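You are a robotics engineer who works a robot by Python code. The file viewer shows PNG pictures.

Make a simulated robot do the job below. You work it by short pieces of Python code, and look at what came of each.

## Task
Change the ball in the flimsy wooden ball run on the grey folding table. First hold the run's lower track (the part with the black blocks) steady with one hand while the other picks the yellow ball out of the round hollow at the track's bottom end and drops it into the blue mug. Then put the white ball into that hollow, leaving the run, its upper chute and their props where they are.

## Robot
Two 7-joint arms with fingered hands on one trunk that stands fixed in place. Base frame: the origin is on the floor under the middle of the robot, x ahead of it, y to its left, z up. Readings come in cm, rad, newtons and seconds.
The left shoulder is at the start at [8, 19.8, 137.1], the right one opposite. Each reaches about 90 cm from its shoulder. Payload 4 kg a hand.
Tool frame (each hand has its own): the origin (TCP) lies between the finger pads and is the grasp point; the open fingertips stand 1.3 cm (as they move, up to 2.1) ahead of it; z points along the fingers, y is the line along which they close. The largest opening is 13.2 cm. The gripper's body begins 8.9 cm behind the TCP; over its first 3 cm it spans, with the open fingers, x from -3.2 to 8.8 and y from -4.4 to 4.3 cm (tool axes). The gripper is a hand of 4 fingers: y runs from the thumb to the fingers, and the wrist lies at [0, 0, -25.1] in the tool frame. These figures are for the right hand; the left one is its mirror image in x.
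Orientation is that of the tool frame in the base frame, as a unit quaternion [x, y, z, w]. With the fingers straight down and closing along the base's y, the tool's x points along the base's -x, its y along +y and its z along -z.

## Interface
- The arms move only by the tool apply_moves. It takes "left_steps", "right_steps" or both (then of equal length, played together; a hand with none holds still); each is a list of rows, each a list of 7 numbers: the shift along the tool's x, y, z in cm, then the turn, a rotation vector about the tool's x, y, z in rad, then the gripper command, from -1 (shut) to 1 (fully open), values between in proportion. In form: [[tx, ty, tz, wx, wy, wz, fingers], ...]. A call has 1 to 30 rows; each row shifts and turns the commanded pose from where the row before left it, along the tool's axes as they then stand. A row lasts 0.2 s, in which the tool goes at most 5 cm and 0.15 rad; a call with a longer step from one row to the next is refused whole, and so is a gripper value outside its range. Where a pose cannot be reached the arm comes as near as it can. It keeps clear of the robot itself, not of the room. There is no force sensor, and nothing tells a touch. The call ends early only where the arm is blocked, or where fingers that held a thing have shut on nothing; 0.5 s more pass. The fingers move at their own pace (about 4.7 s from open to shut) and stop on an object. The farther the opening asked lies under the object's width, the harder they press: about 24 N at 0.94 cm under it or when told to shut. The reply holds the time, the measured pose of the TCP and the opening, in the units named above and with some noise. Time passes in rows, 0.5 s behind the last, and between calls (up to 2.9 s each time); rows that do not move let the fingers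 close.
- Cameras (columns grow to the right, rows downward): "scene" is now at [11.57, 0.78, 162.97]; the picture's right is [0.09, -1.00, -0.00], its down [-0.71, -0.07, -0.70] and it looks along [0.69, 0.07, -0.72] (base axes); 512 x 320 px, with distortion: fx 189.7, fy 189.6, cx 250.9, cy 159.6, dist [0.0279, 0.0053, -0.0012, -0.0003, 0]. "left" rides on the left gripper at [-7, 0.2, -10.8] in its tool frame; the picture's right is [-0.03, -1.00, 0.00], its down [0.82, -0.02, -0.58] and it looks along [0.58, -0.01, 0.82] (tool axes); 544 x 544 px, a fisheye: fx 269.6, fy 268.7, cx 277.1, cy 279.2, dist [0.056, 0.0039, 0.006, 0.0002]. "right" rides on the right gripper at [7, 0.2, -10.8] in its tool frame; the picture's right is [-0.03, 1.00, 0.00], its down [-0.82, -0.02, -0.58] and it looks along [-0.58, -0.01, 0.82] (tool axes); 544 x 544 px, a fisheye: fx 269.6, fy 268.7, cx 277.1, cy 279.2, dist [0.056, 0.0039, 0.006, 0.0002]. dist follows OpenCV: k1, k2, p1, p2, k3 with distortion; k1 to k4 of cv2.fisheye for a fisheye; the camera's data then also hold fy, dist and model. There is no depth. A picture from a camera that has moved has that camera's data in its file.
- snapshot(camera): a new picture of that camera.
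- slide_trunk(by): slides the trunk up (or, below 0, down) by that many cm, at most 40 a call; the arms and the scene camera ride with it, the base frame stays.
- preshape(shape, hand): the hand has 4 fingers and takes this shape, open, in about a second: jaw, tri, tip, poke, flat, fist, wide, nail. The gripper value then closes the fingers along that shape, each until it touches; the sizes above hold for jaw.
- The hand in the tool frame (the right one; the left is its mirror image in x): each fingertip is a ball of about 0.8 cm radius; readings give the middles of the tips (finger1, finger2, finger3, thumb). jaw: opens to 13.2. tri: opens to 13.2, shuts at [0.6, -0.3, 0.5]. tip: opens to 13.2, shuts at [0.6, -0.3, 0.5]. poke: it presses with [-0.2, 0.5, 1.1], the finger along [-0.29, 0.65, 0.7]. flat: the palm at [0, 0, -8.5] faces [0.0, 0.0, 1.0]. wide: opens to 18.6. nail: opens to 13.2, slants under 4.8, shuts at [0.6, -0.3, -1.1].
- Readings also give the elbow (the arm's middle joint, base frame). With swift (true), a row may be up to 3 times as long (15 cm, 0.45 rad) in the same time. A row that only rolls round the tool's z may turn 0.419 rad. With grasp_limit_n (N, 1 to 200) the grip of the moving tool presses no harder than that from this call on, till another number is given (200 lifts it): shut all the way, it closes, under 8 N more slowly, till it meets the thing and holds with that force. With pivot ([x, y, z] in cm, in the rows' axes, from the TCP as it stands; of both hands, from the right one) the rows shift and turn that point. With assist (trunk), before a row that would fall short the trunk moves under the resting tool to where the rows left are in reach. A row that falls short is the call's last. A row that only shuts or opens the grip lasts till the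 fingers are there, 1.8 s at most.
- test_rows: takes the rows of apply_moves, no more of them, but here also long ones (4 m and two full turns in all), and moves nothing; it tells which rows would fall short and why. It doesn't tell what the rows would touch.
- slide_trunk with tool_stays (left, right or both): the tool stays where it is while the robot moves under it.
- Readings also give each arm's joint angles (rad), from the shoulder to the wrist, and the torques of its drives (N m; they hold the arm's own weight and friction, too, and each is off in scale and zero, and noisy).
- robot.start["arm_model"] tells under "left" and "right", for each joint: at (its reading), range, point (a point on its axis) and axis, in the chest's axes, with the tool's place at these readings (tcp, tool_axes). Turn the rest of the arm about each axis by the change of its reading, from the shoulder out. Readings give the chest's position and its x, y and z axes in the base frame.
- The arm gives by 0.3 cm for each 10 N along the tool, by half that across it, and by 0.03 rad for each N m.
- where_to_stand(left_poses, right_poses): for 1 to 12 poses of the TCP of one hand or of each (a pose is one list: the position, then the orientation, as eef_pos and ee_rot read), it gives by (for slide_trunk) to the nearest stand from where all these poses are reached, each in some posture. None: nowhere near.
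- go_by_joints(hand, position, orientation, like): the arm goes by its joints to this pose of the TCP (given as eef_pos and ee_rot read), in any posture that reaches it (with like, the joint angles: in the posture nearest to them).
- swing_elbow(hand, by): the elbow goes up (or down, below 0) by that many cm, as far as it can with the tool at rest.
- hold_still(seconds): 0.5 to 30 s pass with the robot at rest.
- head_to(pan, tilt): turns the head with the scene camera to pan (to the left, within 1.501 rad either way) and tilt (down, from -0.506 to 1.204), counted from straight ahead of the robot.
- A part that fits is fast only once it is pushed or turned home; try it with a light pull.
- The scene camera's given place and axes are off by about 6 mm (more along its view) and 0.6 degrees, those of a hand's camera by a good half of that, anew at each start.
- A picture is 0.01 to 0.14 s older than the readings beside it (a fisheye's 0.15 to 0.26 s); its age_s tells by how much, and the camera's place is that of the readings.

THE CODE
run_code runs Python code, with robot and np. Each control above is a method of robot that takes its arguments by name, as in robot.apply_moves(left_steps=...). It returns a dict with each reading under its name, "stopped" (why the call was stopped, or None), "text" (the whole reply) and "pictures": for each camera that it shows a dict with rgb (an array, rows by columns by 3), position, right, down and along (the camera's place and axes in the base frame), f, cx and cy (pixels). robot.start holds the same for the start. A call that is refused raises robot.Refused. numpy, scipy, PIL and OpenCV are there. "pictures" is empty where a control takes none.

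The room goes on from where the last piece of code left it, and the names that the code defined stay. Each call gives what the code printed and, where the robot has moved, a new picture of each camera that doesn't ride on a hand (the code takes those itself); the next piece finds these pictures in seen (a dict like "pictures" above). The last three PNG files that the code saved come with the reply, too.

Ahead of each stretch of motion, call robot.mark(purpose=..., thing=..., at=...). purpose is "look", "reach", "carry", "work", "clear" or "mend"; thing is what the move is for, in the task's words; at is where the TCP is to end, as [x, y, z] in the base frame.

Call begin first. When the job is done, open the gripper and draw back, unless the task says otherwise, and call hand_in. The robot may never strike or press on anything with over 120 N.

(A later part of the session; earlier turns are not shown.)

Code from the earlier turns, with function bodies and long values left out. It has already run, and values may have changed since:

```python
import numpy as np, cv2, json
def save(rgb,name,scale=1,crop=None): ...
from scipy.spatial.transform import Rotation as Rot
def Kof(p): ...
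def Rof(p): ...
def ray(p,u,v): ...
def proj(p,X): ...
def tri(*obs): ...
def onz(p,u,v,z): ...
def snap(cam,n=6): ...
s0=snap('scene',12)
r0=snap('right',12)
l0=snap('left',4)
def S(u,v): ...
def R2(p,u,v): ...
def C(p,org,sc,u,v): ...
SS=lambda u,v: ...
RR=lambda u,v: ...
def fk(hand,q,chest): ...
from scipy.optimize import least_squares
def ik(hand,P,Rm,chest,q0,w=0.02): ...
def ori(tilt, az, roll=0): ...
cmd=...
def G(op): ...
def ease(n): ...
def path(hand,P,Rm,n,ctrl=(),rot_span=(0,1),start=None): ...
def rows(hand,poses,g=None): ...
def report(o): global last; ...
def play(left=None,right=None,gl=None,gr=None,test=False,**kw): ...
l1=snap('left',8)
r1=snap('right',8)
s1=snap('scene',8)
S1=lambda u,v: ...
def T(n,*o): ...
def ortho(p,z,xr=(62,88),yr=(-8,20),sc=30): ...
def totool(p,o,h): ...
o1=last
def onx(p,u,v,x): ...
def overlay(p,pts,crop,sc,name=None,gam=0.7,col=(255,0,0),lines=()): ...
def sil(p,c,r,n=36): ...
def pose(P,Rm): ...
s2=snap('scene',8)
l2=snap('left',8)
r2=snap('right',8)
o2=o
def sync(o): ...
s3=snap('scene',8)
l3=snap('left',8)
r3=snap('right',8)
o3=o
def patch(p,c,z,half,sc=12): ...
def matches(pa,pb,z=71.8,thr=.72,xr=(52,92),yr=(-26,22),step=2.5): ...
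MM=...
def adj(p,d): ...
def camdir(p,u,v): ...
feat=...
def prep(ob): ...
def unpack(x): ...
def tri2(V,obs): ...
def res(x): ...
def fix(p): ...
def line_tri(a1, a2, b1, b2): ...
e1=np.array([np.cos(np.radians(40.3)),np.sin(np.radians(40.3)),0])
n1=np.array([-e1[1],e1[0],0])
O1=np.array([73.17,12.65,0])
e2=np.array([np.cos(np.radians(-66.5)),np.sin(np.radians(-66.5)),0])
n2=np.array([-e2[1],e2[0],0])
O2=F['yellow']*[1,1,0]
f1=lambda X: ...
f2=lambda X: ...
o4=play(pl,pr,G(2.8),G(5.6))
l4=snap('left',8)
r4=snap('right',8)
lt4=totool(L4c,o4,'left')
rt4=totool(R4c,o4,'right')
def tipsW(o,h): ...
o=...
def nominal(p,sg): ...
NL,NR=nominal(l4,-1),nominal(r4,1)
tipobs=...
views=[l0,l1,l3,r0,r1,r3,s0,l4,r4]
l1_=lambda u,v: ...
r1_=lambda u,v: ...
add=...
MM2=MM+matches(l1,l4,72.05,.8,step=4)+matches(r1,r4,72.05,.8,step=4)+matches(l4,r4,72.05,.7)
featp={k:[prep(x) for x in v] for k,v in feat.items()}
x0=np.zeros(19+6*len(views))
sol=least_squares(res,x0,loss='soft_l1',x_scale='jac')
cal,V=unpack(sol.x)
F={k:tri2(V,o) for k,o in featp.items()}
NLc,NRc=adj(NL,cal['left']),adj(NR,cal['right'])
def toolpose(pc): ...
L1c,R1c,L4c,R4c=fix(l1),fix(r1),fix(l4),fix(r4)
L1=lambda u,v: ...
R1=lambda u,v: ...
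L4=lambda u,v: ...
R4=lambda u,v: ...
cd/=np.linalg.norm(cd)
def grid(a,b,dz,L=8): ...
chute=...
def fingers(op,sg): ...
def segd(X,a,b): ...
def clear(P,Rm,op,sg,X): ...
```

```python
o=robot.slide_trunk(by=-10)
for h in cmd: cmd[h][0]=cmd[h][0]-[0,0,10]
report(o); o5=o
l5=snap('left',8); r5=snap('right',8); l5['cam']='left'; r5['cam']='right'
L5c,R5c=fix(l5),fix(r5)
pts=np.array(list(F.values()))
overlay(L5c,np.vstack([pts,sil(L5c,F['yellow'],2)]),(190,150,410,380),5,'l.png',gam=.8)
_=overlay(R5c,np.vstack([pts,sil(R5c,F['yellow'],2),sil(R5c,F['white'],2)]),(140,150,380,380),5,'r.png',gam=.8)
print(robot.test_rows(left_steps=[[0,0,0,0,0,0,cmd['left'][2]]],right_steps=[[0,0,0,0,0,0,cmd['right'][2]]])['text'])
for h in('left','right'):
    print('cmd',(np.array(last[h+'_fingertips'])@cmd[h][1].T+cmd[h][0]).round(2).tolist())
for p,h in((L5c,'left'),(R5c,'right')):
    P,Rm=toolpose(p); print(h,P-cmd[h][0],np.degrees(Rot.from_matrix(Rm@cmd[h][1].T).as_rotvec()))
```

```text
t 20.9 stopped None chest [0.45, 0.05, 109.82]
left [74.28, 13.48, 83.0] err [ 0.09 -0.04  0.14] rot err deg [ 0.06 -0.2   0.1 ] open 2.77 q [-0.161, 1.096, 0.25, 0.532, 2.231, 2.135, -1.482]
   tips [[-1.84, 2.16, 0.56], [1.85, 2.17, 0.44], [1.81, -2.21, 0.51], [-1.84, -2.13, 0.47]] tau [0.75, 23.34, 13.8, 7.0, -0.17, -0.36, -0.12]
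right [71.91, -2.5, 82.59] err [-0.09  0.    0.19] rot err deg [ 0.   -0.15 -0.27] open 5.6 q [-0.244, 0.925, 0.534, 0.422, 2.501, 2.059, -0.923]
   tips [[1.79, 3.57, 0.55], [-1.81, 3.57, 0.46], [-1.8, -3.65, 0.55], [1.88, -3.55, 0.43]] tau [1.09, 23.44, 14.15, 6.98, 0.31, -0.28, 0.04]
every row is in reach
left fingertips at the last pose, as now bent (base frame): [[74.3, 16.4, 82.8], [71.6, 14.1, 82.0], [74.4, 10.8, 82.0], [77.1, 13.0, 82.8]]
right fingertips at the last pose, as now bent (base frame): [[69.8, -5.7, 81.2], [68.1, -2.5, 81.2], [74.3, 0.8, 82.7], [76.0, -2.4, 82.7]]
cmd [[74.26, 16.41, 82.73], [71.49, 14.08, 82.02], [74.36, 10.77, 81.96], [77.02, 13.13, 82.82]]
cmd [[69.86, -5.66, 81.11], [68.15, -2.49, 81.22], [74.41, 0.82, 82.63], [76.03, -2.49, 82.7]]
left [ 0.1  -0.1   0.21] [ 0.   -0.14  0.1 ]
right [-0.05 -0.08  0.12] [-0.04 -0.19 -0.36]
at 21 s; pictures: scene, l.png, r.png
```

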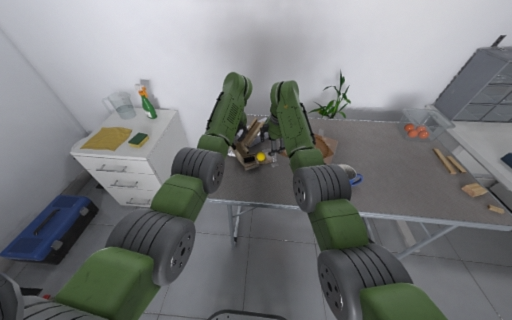

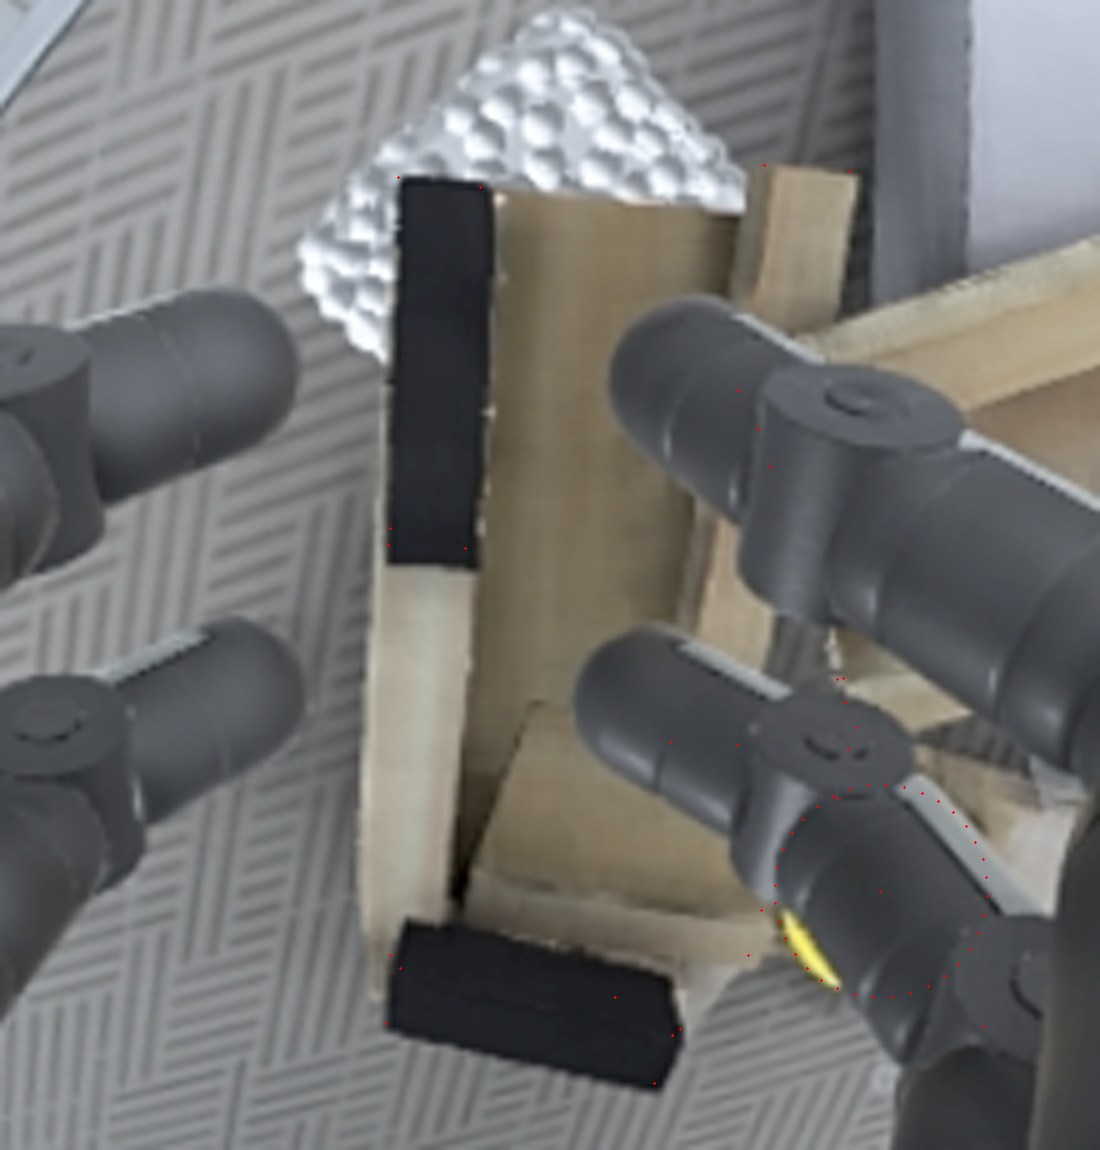

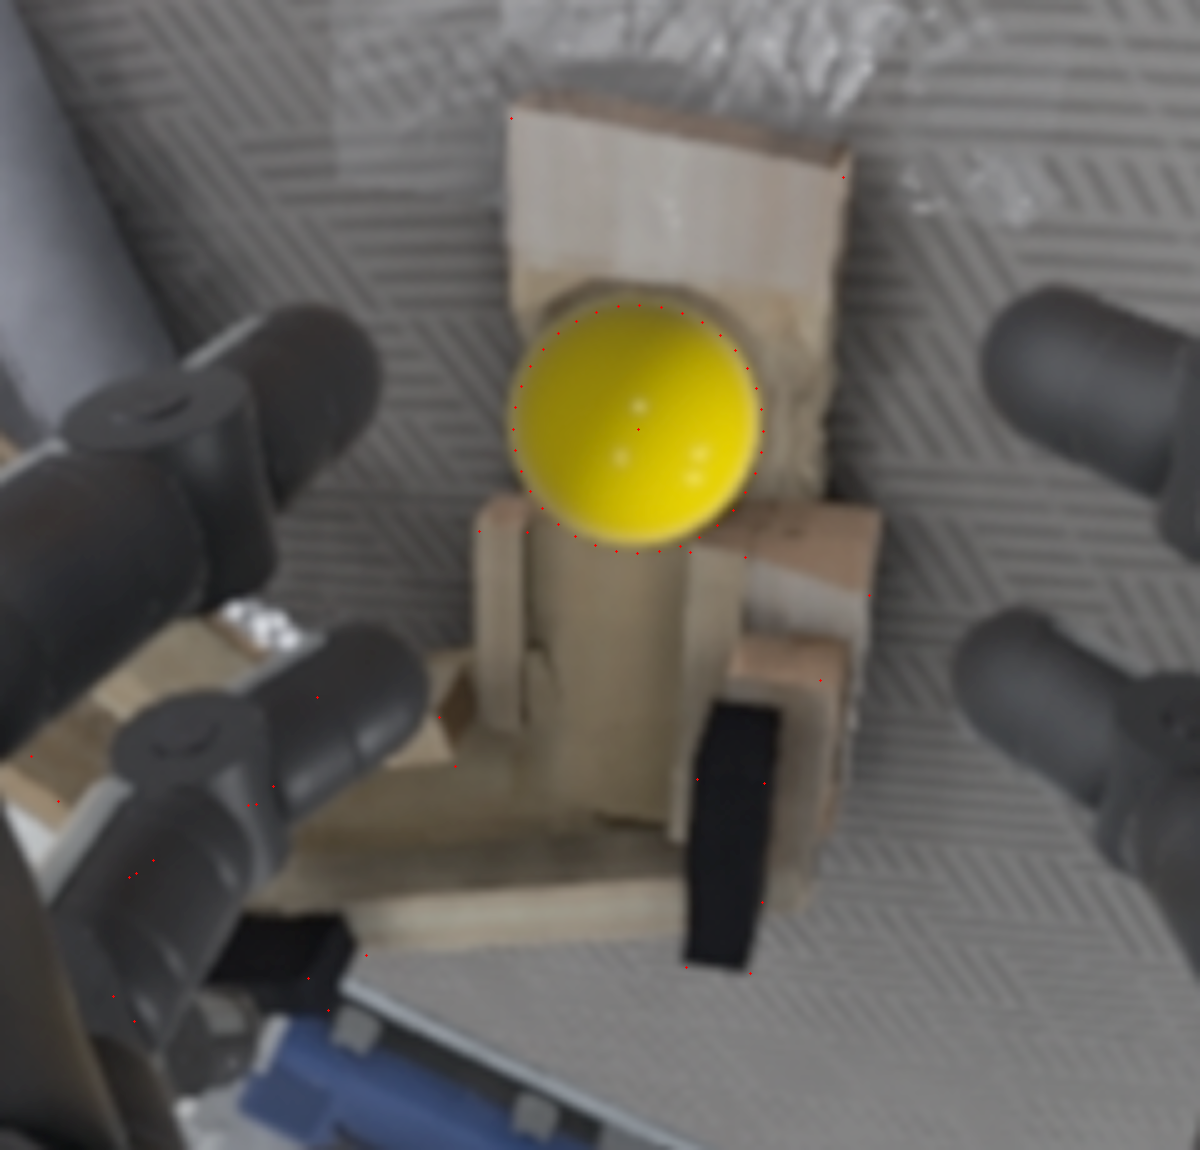

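```python
for h in cmd: cmd[h][0]=cmd[h][0]+[0,0,0.04]
L5=lambda u,v:C(L5c,(190,150),5,u,v)
print([f1(onz(*L5(u,v),z)) for u,v,z in((399,182,79.5),(493,192,79.5),(388,562,79),(477,567,79))], f1(toolpose(L5c)[0])-f1(cmd['left'][0]))
RL=Rot.from_rotvec(-e1*np.radians(4)).as_matrix()@ori(10,40.3,40.3)
tipL=O1+e1*2.35+n1*.10+[0,0,78.42]; PLg=tipL-RL[:,2]*.5
pl=path('left',PLg,RL,9,ctrl=[PLg+[0,0,2]+n1*.15-e1*.3],rot_span=(0,.7))
print([clear(P,Rm,2.3,-1,chute).min().round(2) for P,Rm in pl])
robot.mark(purpose='reach',thing="the run's lower track (by its upper black block)",at=[float(x) for x in PLg.round(1)])
o6=play(left=pl,gl=G(2.3),grasp_limit_n=6)
l6=snap('left',8); l6['cam']='left'; L6c=fix(l6); r6=snap('right',8); r6['cam']='right'; R6c=fix(r6)
overlay(L6c,pts,(190,150,410,380),5,'l.png',gam=.8)
_=overlay(R6c,np.vstack([pts,sil(R6c,F['yellow'],2)]),(140,150,380,420),4,'r.png',gam=.8)
```

```text
[array([ 4.79,  0.47, 79.5 ]), array([ 4.71, -0.59, 79.5 ]), array([ 0.08,  0.5 , 79.  ]), array([ 0.04, -0.62, 79.  ])] [ 0.01 -0.14  0.17]
[np.float64(3.0), np.float64(2.77), np.float64(2.42), np.float64(2.05), np.float64(1.76), np.float64(1.35), np.float64(0.89), np.float64(0.63), np.float64(0.55)]
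t 22.9 stopped None chest [0.35, 0.05, 109.71]
left [74.7, 14.15, 78.88] err [-0.11 -0.07 -0.03] rot err deg [-0.14  0.28 -0.11] open 2.16 q [-0.113, 1.091, 0.162, 0.559, 2.395, 2.014, -1.431]
   tips [[-1.79, 1.87, 0.53], [1.79, 1.91, 0.5], [1.82, -1.9, 0.54], [-1.76, -2.04, 0.58]] tau [0.58, 23.0, 14.7, 7.29, -0.12, -0.33, -0.09]
right [71.9, -2.62, 82.47] err [-0.1  -0.12  0.03] rot err deg [-0.1  -0.09 -0.22] open 5.6 q [-0.243, 0.925, 0.536, 0.419, 2.503, 2.059, -0.923]
   tips [[1.79, 3.57, 0.55], [-1.81, 3.57, 0.46], [-1.8, -3.65, 0.55], [1.88, -3.55, 0.43]] tau [0.73, 23.36, 14.11, 7.4, 0.2, -0.21, 0.03]
at 23 s; pictures: scene, l.png, r.png
```

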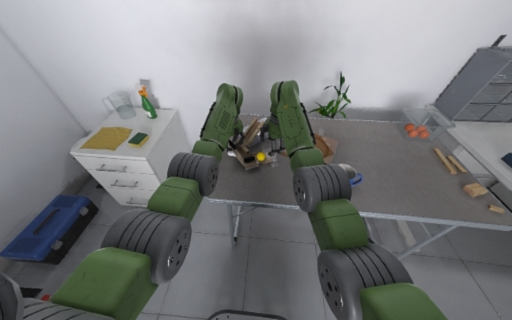

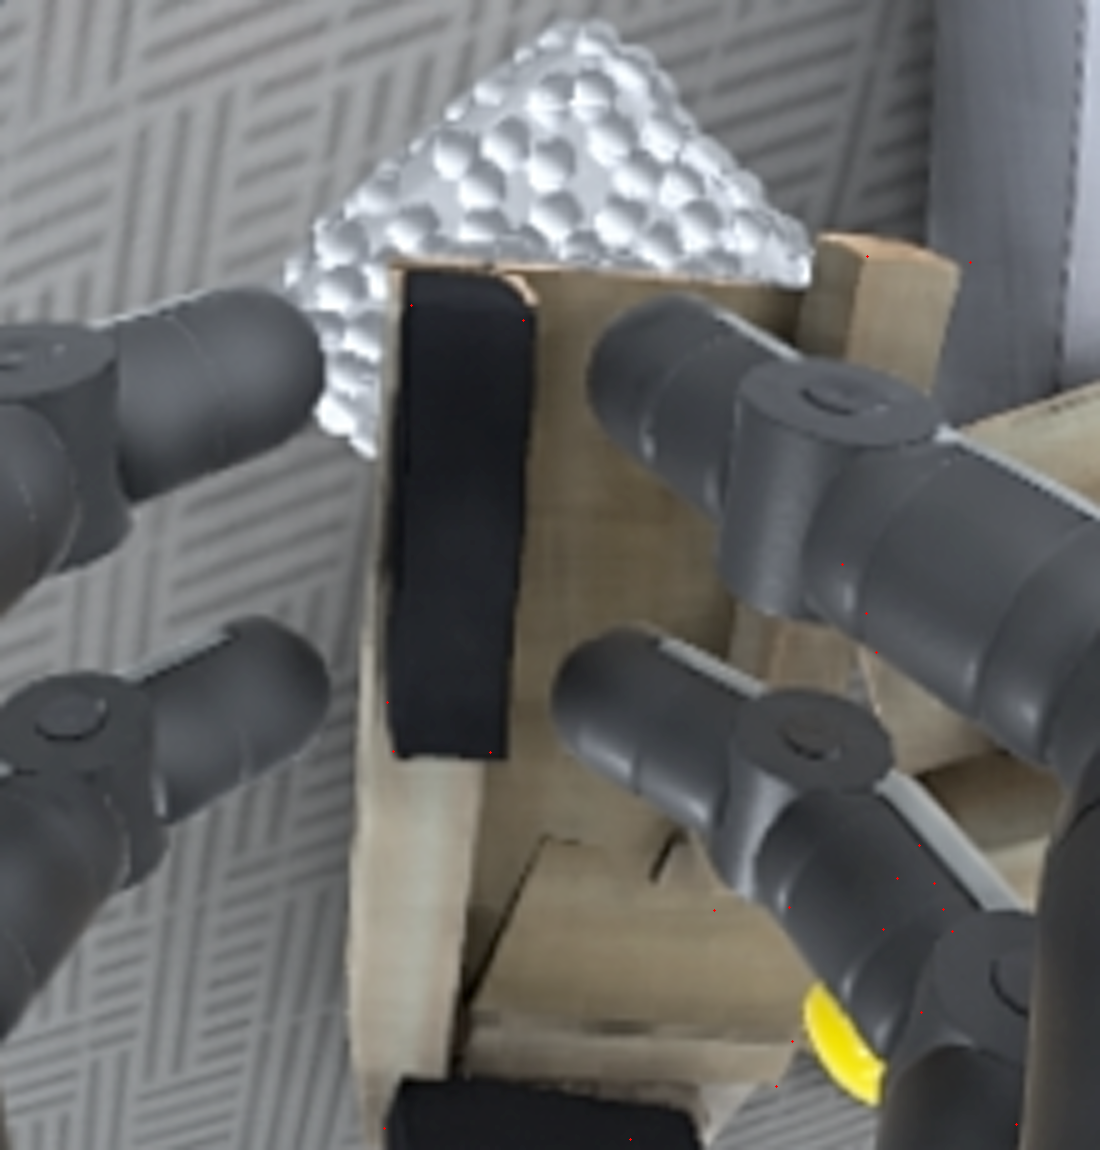

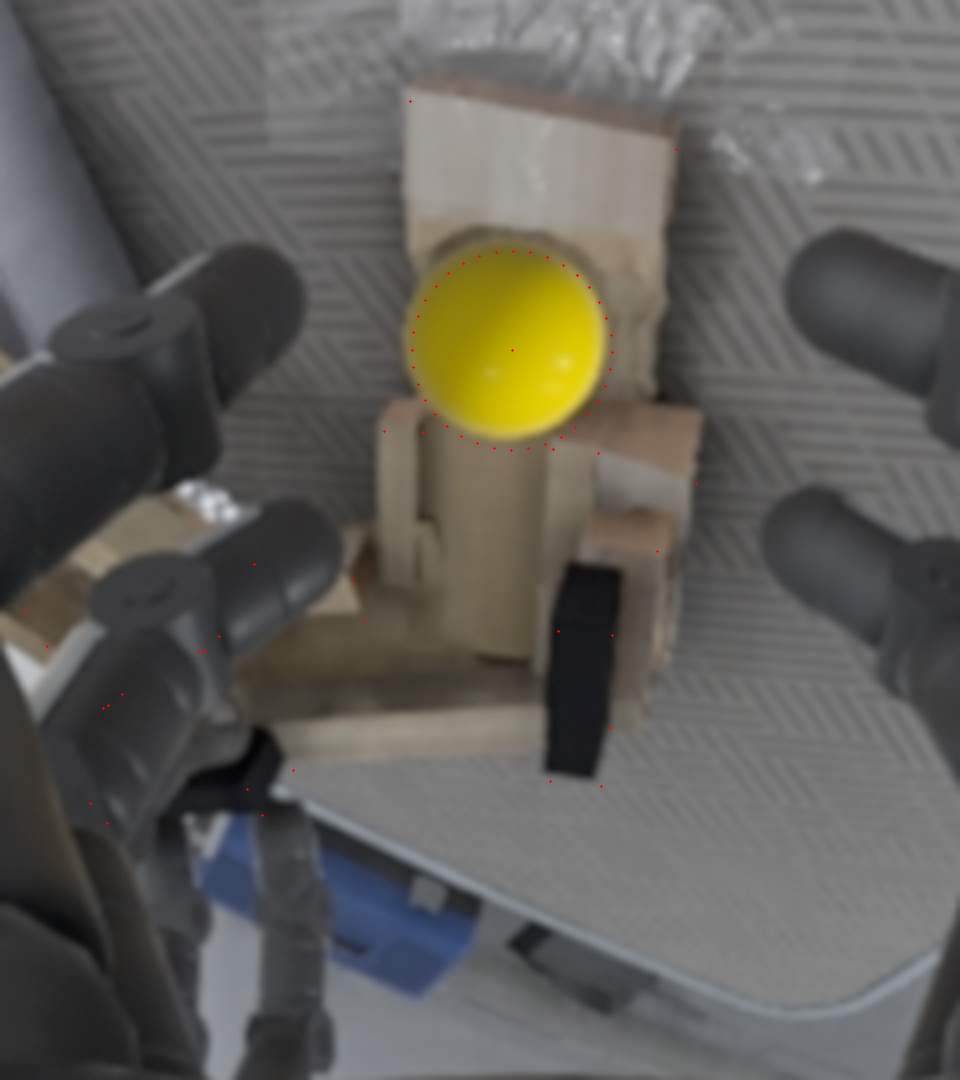

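```python
def stay(h,n): return [(cmd[h][0].copy(),cmd[h][1].copy()) for _ in range(n)]
robot.mark(purpose='work',thing="the run's lower track (hold it steady)",at=[float(x) for x in PLg.round(1)])
o7=play(left=stay('left',2),gl=-1,grasp_limit_n=6); print(o7['text'][-600:])
l7=snap('left',8); l7['cam']='left'; L7c=fix(l7); r7=snap('right',8); r7['cam']='right'; R7c=fix(r7)
overlay(L7c,pts,(190,150,410,380),5,'l.png',gam=.8)
_=overlay(R7c,np.vstack([pts,sil(R7c,F['yellow'],2)]),(140,150,380,420),4,'r.png',gam=.8)
```

```text
t 24.4 stopped None chest [0.36, 0.02, 109.71]
left [74.93, 14.21, 78.91] err [ 0.12 -0.01 -0.  ] rot err deg [-0.17  0.4  -0.25] open 0.58 q [-0.113, 1.093, 0.161, 0.557, 2.396, 2.009, -1.429]
   tips [[-1.87, 1.13, 0.51], [1.8, 1.18, 0.61], [1.72, -1.22, 0.54], [-1.76, -1.1, 0.54]] tau [1.68, 21.65, 13.64, 6.53, -0.39, -0.31, 0.01]
right [71.9, -2.62, 82.47] err [-0.1  -0.12  0.03] rot err deg [-0.1  -0.09 -0.22] open 5.6 q [-0.244, 0.925, 0.536, 0.419, 2.503, 2.059, -0.923]
   tips [[1.79, 3.57, 0.55], [-1.81, 3.57, 0.46], [-1.8, -3.65, 0.55], [1.88, -3.55, 0.43]] tau [0.8, 22.47, 14.39, 7.5, 0.18, -0.12, -0.01]
t: [0.852, -0.514, 0.052, -0.091]
right_opening: 5.6
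right_shape: jaw
right_fingertips: [[1.79, 3.57, 0.55], [-1.81, 3.57, 0.46], [-1.8, -3.65, 0.55], [1.88, -3.55, 0.43]]
right_joint angles: [-0.244, 0.925, 0.536, 0.419, 2.503, 2.059, -0.923]
right_joint torques: [0.8, 22.47, 14.39, 7.5, 0.18, -0.12, -0.01]
right_elbow: [37.42, -12.42, 101.49]
left joints allow a turn about the tool's z of: [1.571, -4.363]
trunk travel left (down, up): [-50.5, 33.5]
chest position: [0.36, 0.02, 109.71]
chest axes: [[1.0, -0.0001, -0.0042], [0.0001, 1.0, 0.0], [0.0042, 0.0, 1.0]]
head pan, tilt: [0.093, 0.799]
at 24 s; pictures: scene, l.png, r.png
```

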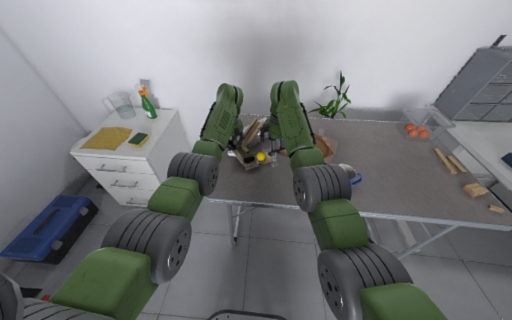

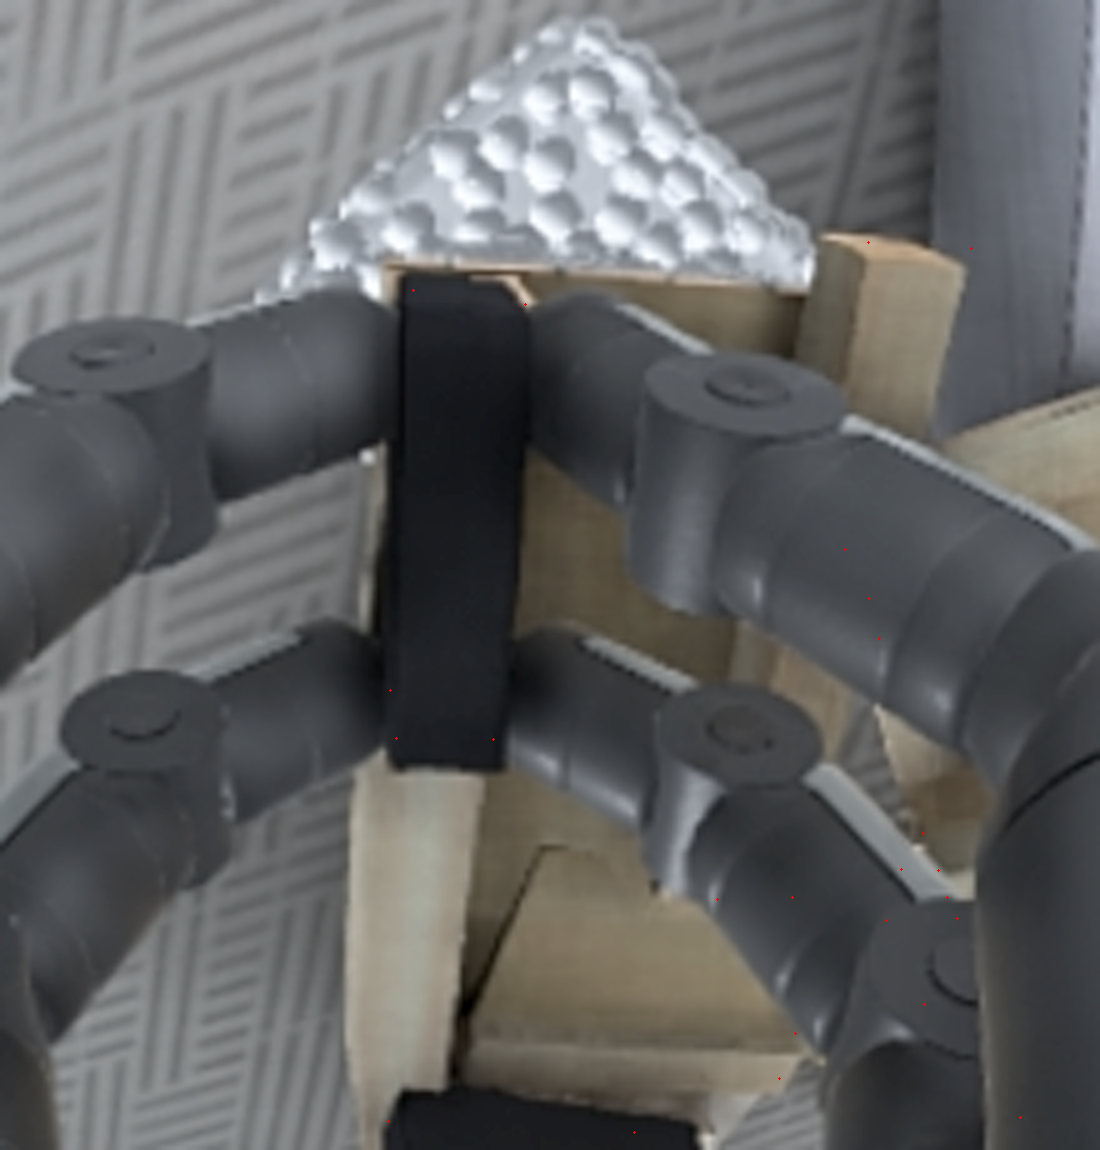

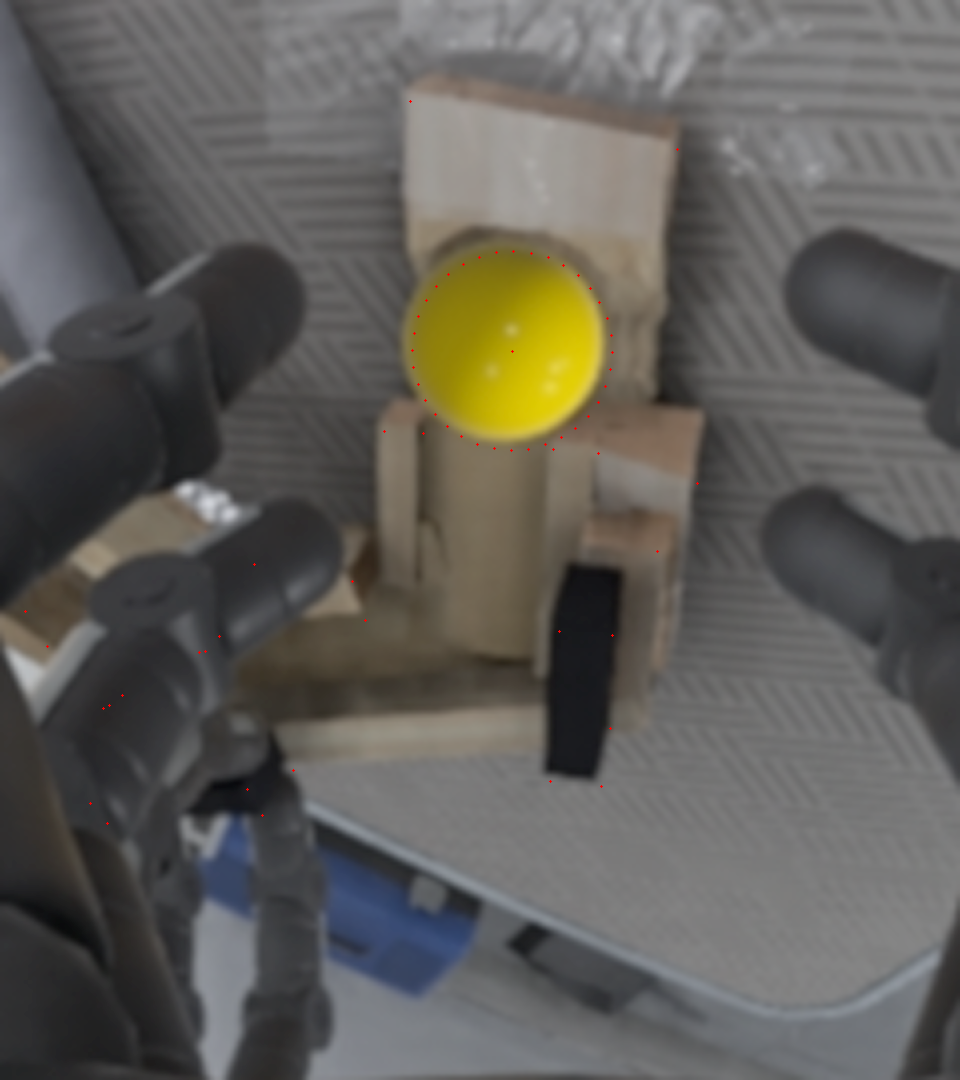

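```python
R5=lambda u,v:C(R5c,(140,150),5,u,v); L6=lambda u,v:C(L6c,(190,150),5,u,v)
T('tape_f',R4(640,248),R1(527,252),L1(700,748),R5(510,270)); T('tape_n',R4(965,268),R1(815,292),L1(655,968),R5(830,292))
T('junc',L5(535,703),L6(545,838),L1(350,650))
for k in('tape_f','tape_n','junc'): print(k,f2(F[k]))
def W2(a,b,z): return O2+e2*a+n2*b+[0,0,z]
def boxpts(a0,a1,b0,b1,z0,z1,st=.15):
    A=np.arange(a0,a1+1e-6,st); B=np.arange(b0,b1+1e-6,st); A[-1]=a1; B[-1]=b1
    out=[W2(a,b,z1) for a in A for b in B]
    for z in np.arange(z0,z1,.25): out+=[W2(a1,b,z) for b in B]+[W2(a,b,z) for a in A for b in(b0,b1)]
    return np.array(out)
board=np.array([W2(a,b,73.9-.05*a) for a in np.arange(-6,4.6,.15) for b in np.arange(-2.9,2.6,.15) if np.hypot(a,b)>2.1])
rails=np.vstack([boxpts(-6,-2.0,1.76,2.66,74,74.85),boxpts(-8,-2.0,-1.92,-.97,74,74.62),boxpts(-8,-2.1,-4.05,-1.92,73,74.55)])
tall=np.vstack([boxpts(-8.7,-3.9,-3.05,-1.85,75,77.85),boxpts(-8.7,-3.4,-3.5,-1.9,74.5,75.9),boxpts(-6,-4.85,2.6,4,75,76.7)])
Lf=np.vstack([np.linspace(f[i],f[i+1],10) for f in fingers(.7,-1) for i in range(3)])@RL.T+PLg
Y=F['yellow']
def evalg(Rm,h,xo,op0,op1):
    P=Y-Rm[:,2]*(h+.5)+Rm[:,0]*xo
    W=P-Rm[:,2]*25.1
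    return [min(clear(P,Rm,op,1,X).min() for op in(op0,op1)) for X in(board,rails,tall,chute,Lf)],np.linalg.norm(W-[8.3,-19.72,109.7])
for roll in(113.5,118,123,128,133):
  for side in(0,4,8,12):
    tilt=np.hypot(11,side); az=18+np.degrees(np.arctan2(side,11))
    Rm=ori(tilt,az,roll); c,d=evalg(Rm,.9,0,3.6,2.1); print('cage',roll,side,np.array(c),round(d,1))
for roll in(113.5,):
  for side in(0,3):
    tilt=np.hypot(11,side); az=18+np.degrees(np.arctan2(side,11))
    Rm=ori(tilt,az,roll); c,d=evalg(Rm,.9,1.8,4.8,3.5); print('pinch',roll,side,np.array(c),round(d,1))
```

```text
tape_f [75.98  0.21 73.24] [0.1, 0.16, 0.18, 0.11]
tape_n [71.35 -2.14 73.4 ] [0.15, 0.03, 0.11, 0.07]
junc [71.61  8.83 74.75] [0.08, 0.08, 0.03]
tape_f [ 1.97  2.43 73.24]
tape_n [ 2.27 -2.75 73.4 ]
junc [-7.68  1.86 74.75]
cage 113.5 0 [-0.02 -0.46  0.62  1.51  4.55] 63.6
cage 113.5 4 [ 0.08 -0.35  0.74  1.69  4.95] 63.6
cage 113.5 8 [-0.06 -0.24  0.86  1.87  5.38] 63.7
cage 113.5 12 [-0.2  -0.12  0.93  2.05  5.82] 63.9
cage 118 0 [-0.03 -0.35  0.84  1.45  4.26] 63.6
cage 118 4 [ 0.06 -0.24  0.97  1.63  4.63] 63.6
cage 118 8 [-0.04 -0.14  1.02  1.8   5.03] 63.7
cage 118 12 [-0.2  -0.03  1.09  1.99  5.46] 63.9
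cage 123 0 [-0.04 -0.16  1.09  1.41  4.  ] 63.6
cage 123 4 [ 0.04 -0.08  1.15  1.59  4.34] 63.6
cage 123 8 [-0.02  0.01  1.2   1.77  4.71] 63.7
cage 123 12 [-0.19  0.1   1.26  1.96  5.12] 63.9
cage 128 0 [-0.02 -0.    1.11  1.47  3.83] 63.6
cage 128 4 [0.03 0.11 1.34 1.61 4.14] 63.6
cage 128 8 [0.   0.18 1.39 1.78 4.48] 63.7
cage 128 12 [-0.18  0.26  1.45  1.97  4.86] 63.9
cage 133 0 [-0.   -0.04  0.81  1.5   3.77] 63.6
cage 133 4 [0.04 0.15 1.07 1.76 4.05] 63.6
cage 133 8 [0.04 0.33 1.37 1.92 4.36] 63.7
cage 133 12 [-0.15  0.42  1.64  2.07  4.7 ] 63.9
pinch 113.5 0 [0.09 1.27 2.42 2.28 6.13] 63.7
pinch 113.5 3 [0.07 1.3  2.52 2.48 6.48] 63.8
at 24 s; pictures: none, as the robot has not moved
```

```python
views=[l0,l1,l3,r0,r1,r3,s0,l4,r4,r5,r7]; vid={id(p):i for i,p in enumerate(views)}
r5_=lambda u,v:C(r5,(140,150),5,u,v); r4_=lambda u,v:C(r4,(180,140),7,u,v); r7_=lambda u,v:C(r7,(140,150),4,u,v)
add={'yellow':[r5_(635,422),r7_(503,341)],'end_f':[r5_(506,108)],'end_n':[r5_(843,168)],'b2_ci':[r5_(683,962)],'b2_co':[r5_(748,970)],'nrail_in':[r5_(690,543)],'nrail_out':[r5_(746,549)],'base':[r5_(868,592)],'rail':[r5_(476,525)],'frail_in':[r5_(524,527)]}
for k,v in add.items(): feat[k]=feat[k]+v
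feat['tape_f']=[r4_(640,248),r1_(527,252),l1_(700,748),r5_(510,270)]; feat['tape_n']=[r4_(965,268),r1_(815,292),l1_(655,968),r5_(830,292)]
MM3=MM2+matches(r4,r5,72.07,.8,step=3)+matches(r1,r5,72.07,.8,step=4)+matches(r4,r7,72.07,.8,step=3)
MMp=[(prep(m[4]),prep(m[5])) for m in MM3]; featp={k:[prep(x) for x in v] for k,v in feat.items()}
x0=np.r_[sol.x,np.zeros(12)]
sol=least_squares(res,x0,loss='soft_l1',x_scale='jac')
cal,V=unpack(sol.x); print('table',sol.x[18],'cost',sol.cost,len(sol.fun))
for k,v in cal.items(): print(k,v[:3],np.degrees(v[3:]))
for i in (9,10): print(i,sol.x[19+6*i:22+6*i],np.degrees(sol.x[22+6*i:25+6*i]))
F.update({k:tri2(V,o) for k,o in featp.items()})
for k in list(add)+['tape_f','tape_n','white']: print(k,F[k],f2(F[k])[:2])
NLc,NRc=adj(NL,cal['left']),adj(NR,cal['right'])
for p,h in((r5,'right'),(r7,'right')):
    P,Rm=toolpose(fix(p)); print(h,P-cmd[h][0],np.degrees(Rot.from_matrix(Rm@cmd[h][1].T).as_rotvec()))
def ortho2(p,z,ar=(-4,6),br=(-5,4),sc=40,gam=1):
    A,B=np.meshgrid(np.arange(ar[1],ar[0],-1/sc),np.arange(br[1],br[0],-1/sc),indexing='ij')
    X=O2+A.reshape(-1,1)*e2+B.reshape(-1,1)*n2+[0,0,z]
    uv=proj(p,X).reshape(*A.shape,2).astype(np.float32); im=cv2.remap(p['rgb'],uv[...,0],uv[...,1],cv2.INTER_CUBIC).astype(float)
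    im=np.clip((im/np.median(im)-1)*220+110,0,255).astype(np.uint8)
    for a in range(ar[0],ar[1]+1):
        for b in range(br[0],br[1]+1): cv2.circle(im,(int((br[1]-b)*sc),int((ar[1]-a)*sc)),2 if a==b==0 else 1,(255,0,0),-1)
    return im
save(np.hstack([ortho2(fix(p),73.7) for p in(l1,r1,r4,r5)]),'a.png')
for p in(s1,s2,s3): p['cam']='scene'
ims=[overlay(fix(r0),[],(160,270,250,350),7,gam=1),overlay(fix(s2),[],(315,178,355,218),14,gam=1),overlay(fix(s1),[],(305,193,345,233),14,gam=1)]
save(np.hstack(ims),'b.png')
```

```text
table 72.05065822135928 cost 181.6780916409607 862
left [-0.19  0.19  0.25] [-0.02  0.33 -0.17]
right [-0.01  0.26 -0.09] [-0.26  0.17 -0.16]
scene [0.29 0.03 0.06] [-0.11  0.48 -0.14]
9 [0.01 0.01 0.09] [-0.06  0.01 -0.04]
10 [0.07 0.09 0.03] [-0.09  0.02  0.03]
yellow [73.05  1.06 74.4 ] [0.02 0.08]
end_f [77.08 -2.33 73.62] [4.74 2.43]
end_n [72.2  -4.04 73.68] [ 4.36 -2.73]
b2_ci [67.76  8.29 77.76] [-8.73 -1.89]
b2_co [66.75  7.72 77.74] [-8.6  -3.04]
nrail_in [71.28  2.59 74.46] [-2.09 -0.93]
nrail_out [70.45  2.06 74.61] [-1.93 -1.9 ]
base [68.34  1.68 74.47] [-2.43 -3.99]
rail [74.59  4.08 74.8 ] [-2.14  2.7 ]
frail_in [73.83  3.53 74.93] [-1.94  1.79]
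tape_f [76.02  0.21 73.3 ] [1.98 2.47]
tape_n [71.37 -2.14 73.44] [ 2.29 -2.73]
white [ 64.47 -16.32  74.09] [ 12.53 -14.72]
right [-0.08 -0.01  0.03] [ 0.02 -0.19 -0.31]
right [-0.07 -0.09  0.  ] [-0.01 -0.14 -0.26]
at 24 s; pictures: a.png, b.png
```

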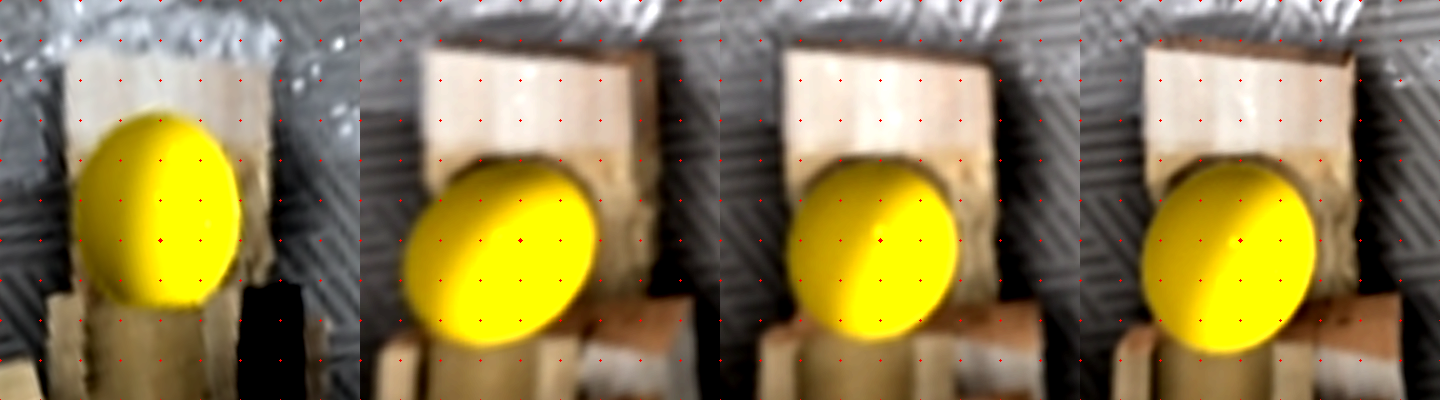

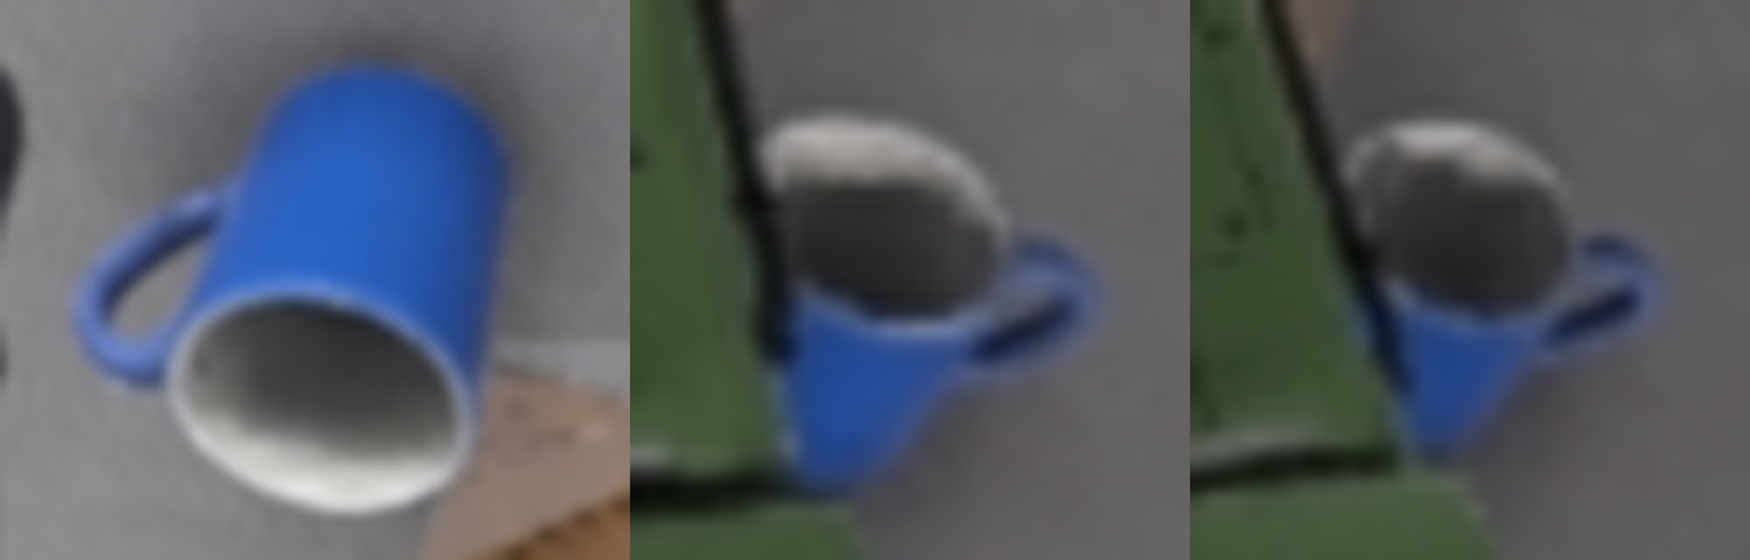

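```python
R0c,S2c,S1c=fix(r0),fix(s2),fix(s1)
rim=[C(R0c,(160,270),7,*x) for x in((167,375),(200,312),(290,283),(390,312),(455,375),(472,430),(440,487),(355,514),(260,492),(190,437))]
rim2=[C(S2c,(315,178),14,u-630,v) for u,v in((840,116),(940,143),(1000,210),(1010,270),(930,338),(850,320))]+[C(S1c,(305,193),14,u-1190,v) for u,v in((1430,120),(1530,152),(1580,240),(1505,330),(1420,305),(1348,170))]
base=[C(R0c,(160,270),7,*x) for x in((285,105),(330,72),(380,65),(440,85),(490,130))]
def mres(x):
    return [np.linalg.norm(onz(*o,x[2])[:2]-x[:2])-x[3] for o in rim]+[.4*(np.linalg.norm(onz(*o,x[2])[:2]-x[:2])-x[3]) for o in rim2]+[np.linalg.norm(onz(*o,72.15)[:2]-x[:2])-x[4] for o in base]+[x[3]-x[4]-.1]
mg=least_squares(mres,[61,-30,81,4,4]); print('mug',mg.x,np.abs(mg.fun).max())
Y=F['yellow']
board=np.array([W2(a,b,73.72) for a in np.arange(-2,4.6,.15) for b in np.arange(-2.9,2.6,.15) if np.hypot(a,b)>2.0])
best=[]
for roll in(124,128,132):
  for side in(4,7,10):
    tilt=np.hypot(11,side); az=18+np.degrees(np.arctan2(side,11))
    Rm=ori(tilt,az,roll); c,d=evalg(Rm,.72,0,3.6,2.1); print('cage',roll,side,np.array(c),round(d,1))
RRg=ori(np.hypot(11,7),18+np.degrees(np.arctan2(7,11)),131)
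PRg=Y-RRg[:,2]*(.72+.5)+[.06,.04,0]
PRpre=PRg-RRg[:,2]*1.2
pr=path('right',PRpre,RRg,11,ctrl=[PRg-RRg[:,2]*5+[.8,.3,0]],rot_span=(0,.75))
print(PRg,[(min(clear(P,Rm,op,1,X).min() for X in(chute,tall,rails,board)).round(2),(clear(P,Rm,op,1,Y[None]).min()-2).round(2)) for (P,Rm),op in zip(pr,np.maximum(3.7,5.6-.4*np.arange(11)))])
play(right=pr+[(PRg,RRg)],gr=G(3.7),test=True)
```

```text
mug [ 61.14 -30.55  81.57   3.96   3.69] 0.19413984023575193
cage 124 4 [ 0.04 -0.12  1.21  1.53  4.34] 63.7
cage 124 7 [-0.09 -0.08  1.25  1.66  4.6 ] 63.8
cage 124 10 [-0.22 -0.02  1.28  1.79  4.88] 63.9
cage 128 4 [ 0.06 -0.01  1.33  1.55  4.18] 63.7
cage 128 7 [-0.08  0.09  1.4   1.67  4.42] 63.8
cage 128 10 [-0.21  0.13  1.43  1.8   4.69] 63.9
cage 132 4 [ 0.05 -0.04  1.09  1.66  4.09] 63.7
cage 132 7 [-0.06  0.09  1.28  1.76  4.31] 63.8
cage 132 10 [-0.2   0.22  1.49  1.87  4.56] 63.9
[72.93  0.88 75.59] [(np.float64(5.83), np.float64(5.54)), (np.float64(5.49), np.float64(5.25)), (np.float64(4.9), np.float64(4.82)), (np.float64(4.22), np.float64(4.27)), (np.float64(3.54), np.float64(3.56)), (np.float64(3.0), np.float64(2.73)), (np.float64(2.61), np.float64(2.03)), (np.float64(2.08), np.float64(1.47)), (np.float64(1.48), np.float64(1.11)), (np.float64(1.12), np.float64(0.92)), (np.float64(1.01), np.float64(0.87))]
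right_steps 12 1.2000000000000062 0.044098967452363295
every row is in reach
right fingertips at the last pose, as now bent (base frame): [[71.5, -2.7, 74.2], [69.1, 0.0, 74.4], [74.4, 4.6, 76.0], [76.8, 1.9, 75.8]]
at 24 s; pictures: scene
```

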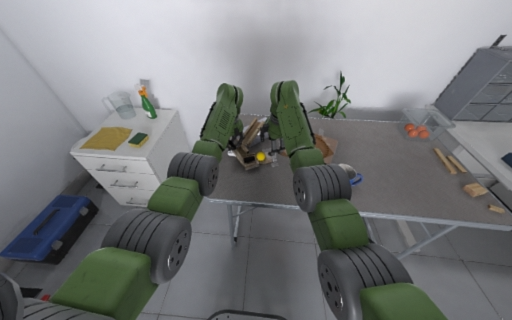

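```python
RRg=ori(np.hypot(11,5.5),18+np.degrees(np.arctan2(5.5,11)),130)
PRg=Y-RRg[:,2]*(.82+.5)+[.06,.04,0]
PRpre=PRg-RRg[:,2]*1.1
pr=path('right',PRpre,RRg,11,ctrl=[PRg-RRg[:,2]*5+[.8,.3,0]],rot_span=(0,.75))
robot.mark(purpose='reach',thing="the yellow ball",at=[float(x) for x in PRg.round(1)])
o8=play(right=pr,gr=G(3.5))
def look(cam):
    p=snap(cam,8); p['cam']=cam; keep.append(p); return fix(p)
keep=[]
def ballfit(p,guess,kind='yellow',r_=2.0):
    im=cv2.GaussianBlur(p['rgb'].astype(np.float32),(0,0),.6)
    ch=((im[...,0]+im[...,1])/2-im[...,2]) if kind=='yellow' else im[...,2]
    c=np.array(guess,float)
    for it in range(3):
        S_=sil(p,c,r_,72); uc=proj(p,c)[0]; ds=[]
        for uv in proj(p,S_):
            d=uv-uc; d/=np.linalg.norm(d); t=np.arange(-5,5.01,.25); q=(uv+t[:,None]*d).astype(np.float32)
            v=cv2.remap(ch,q[None,:,0],q[None,:,1],cv2.INTER_CUBIC)[0]; g=-np.gradient(v); k=g.argmax()
            if g[k]>1.5 and 1<k<len(t)-2: ds.append(ray(p,*q[k])[1])
        ds=np.array(ds)
        c=least_squares(lambda x:np.r_[np.linalg.norm(np.cross(x-p['position'],ds),axis=1)-r_,.02*(x-guess)],c,loss='cauchy',f_scale=.02).x
    return c
R8=look('right'); L8=look('left')
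c=ballfit(R8,Y); P,Rm=toolpose(R8)
print('ball',c,'in tool',Rm.T@(c-P),'model ball in tool',Rm.T@(Y-P),'tool err',P-cmd['right'][0])
o_,d_=ray(R8,*proj(R8,c)[0]); c2=o_+d_*(Y[2]-o_[2])/d_[2]; print('on z',c2,Rm.T@(c2-P))
pts=np.array(list(F.values()))
overlay(R8,np.vstack([pts,sil(R8,c,2)]),(160,170,400,400),5,'r.png',gam=.8)
_=overlay(L8,[],(0,0,544,544),2,'l.png',gam=.8)
```

```text
t 26.9 stopped None chest [0.34, 0.01, 109.72]
left [74.89, 14.23, 78.91] err [ 0.08  0.01 -0.  ] rot err deg [-0.17  0.4  -0.25] open 0.57 q [-0.113, 1.093, 0.161, 0.557, 2.396, 2.011, -1.431]
   tips [[-1.87, 1.13, 0.51], [1.8, 1.18, 0.61], [1.72, -1.22, 0.54], [-1.76, -1.1, 0.54]] tau [2.48, 23.09, 13.85, 6.52, -0.64, -0.82, 0.01]
right [72.78, 0.83, 76.85] err [0.04 0.1  0.09] rot err deg [-0.27  0.06 -0.11] open 3.52 q [-0.271, 1.098, 0.234, 0.358, 2.676, 1.808, -0.99]
   tips [[1.74, 2.49, 0.56], [-1.8, 2.44, 0.43], [-1.83, -2.47, 0.45], [1.8, -2.46, 0.46]] tau [0.72, 24.4, 14.1, 7.51, 0.22, -0.23, 0.07]
ball [73.02  1.36 74.09] in tool [-0.25  0.07  2.82] model ball in tool [-0.    0.17  2.47] tool err [0.06 0.06 0.09]
on z [73.08  1.19 74.4 ] [-0.08  0.07  2.5 ]
at 27 s; pictures: scene, r.png, l.png
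```

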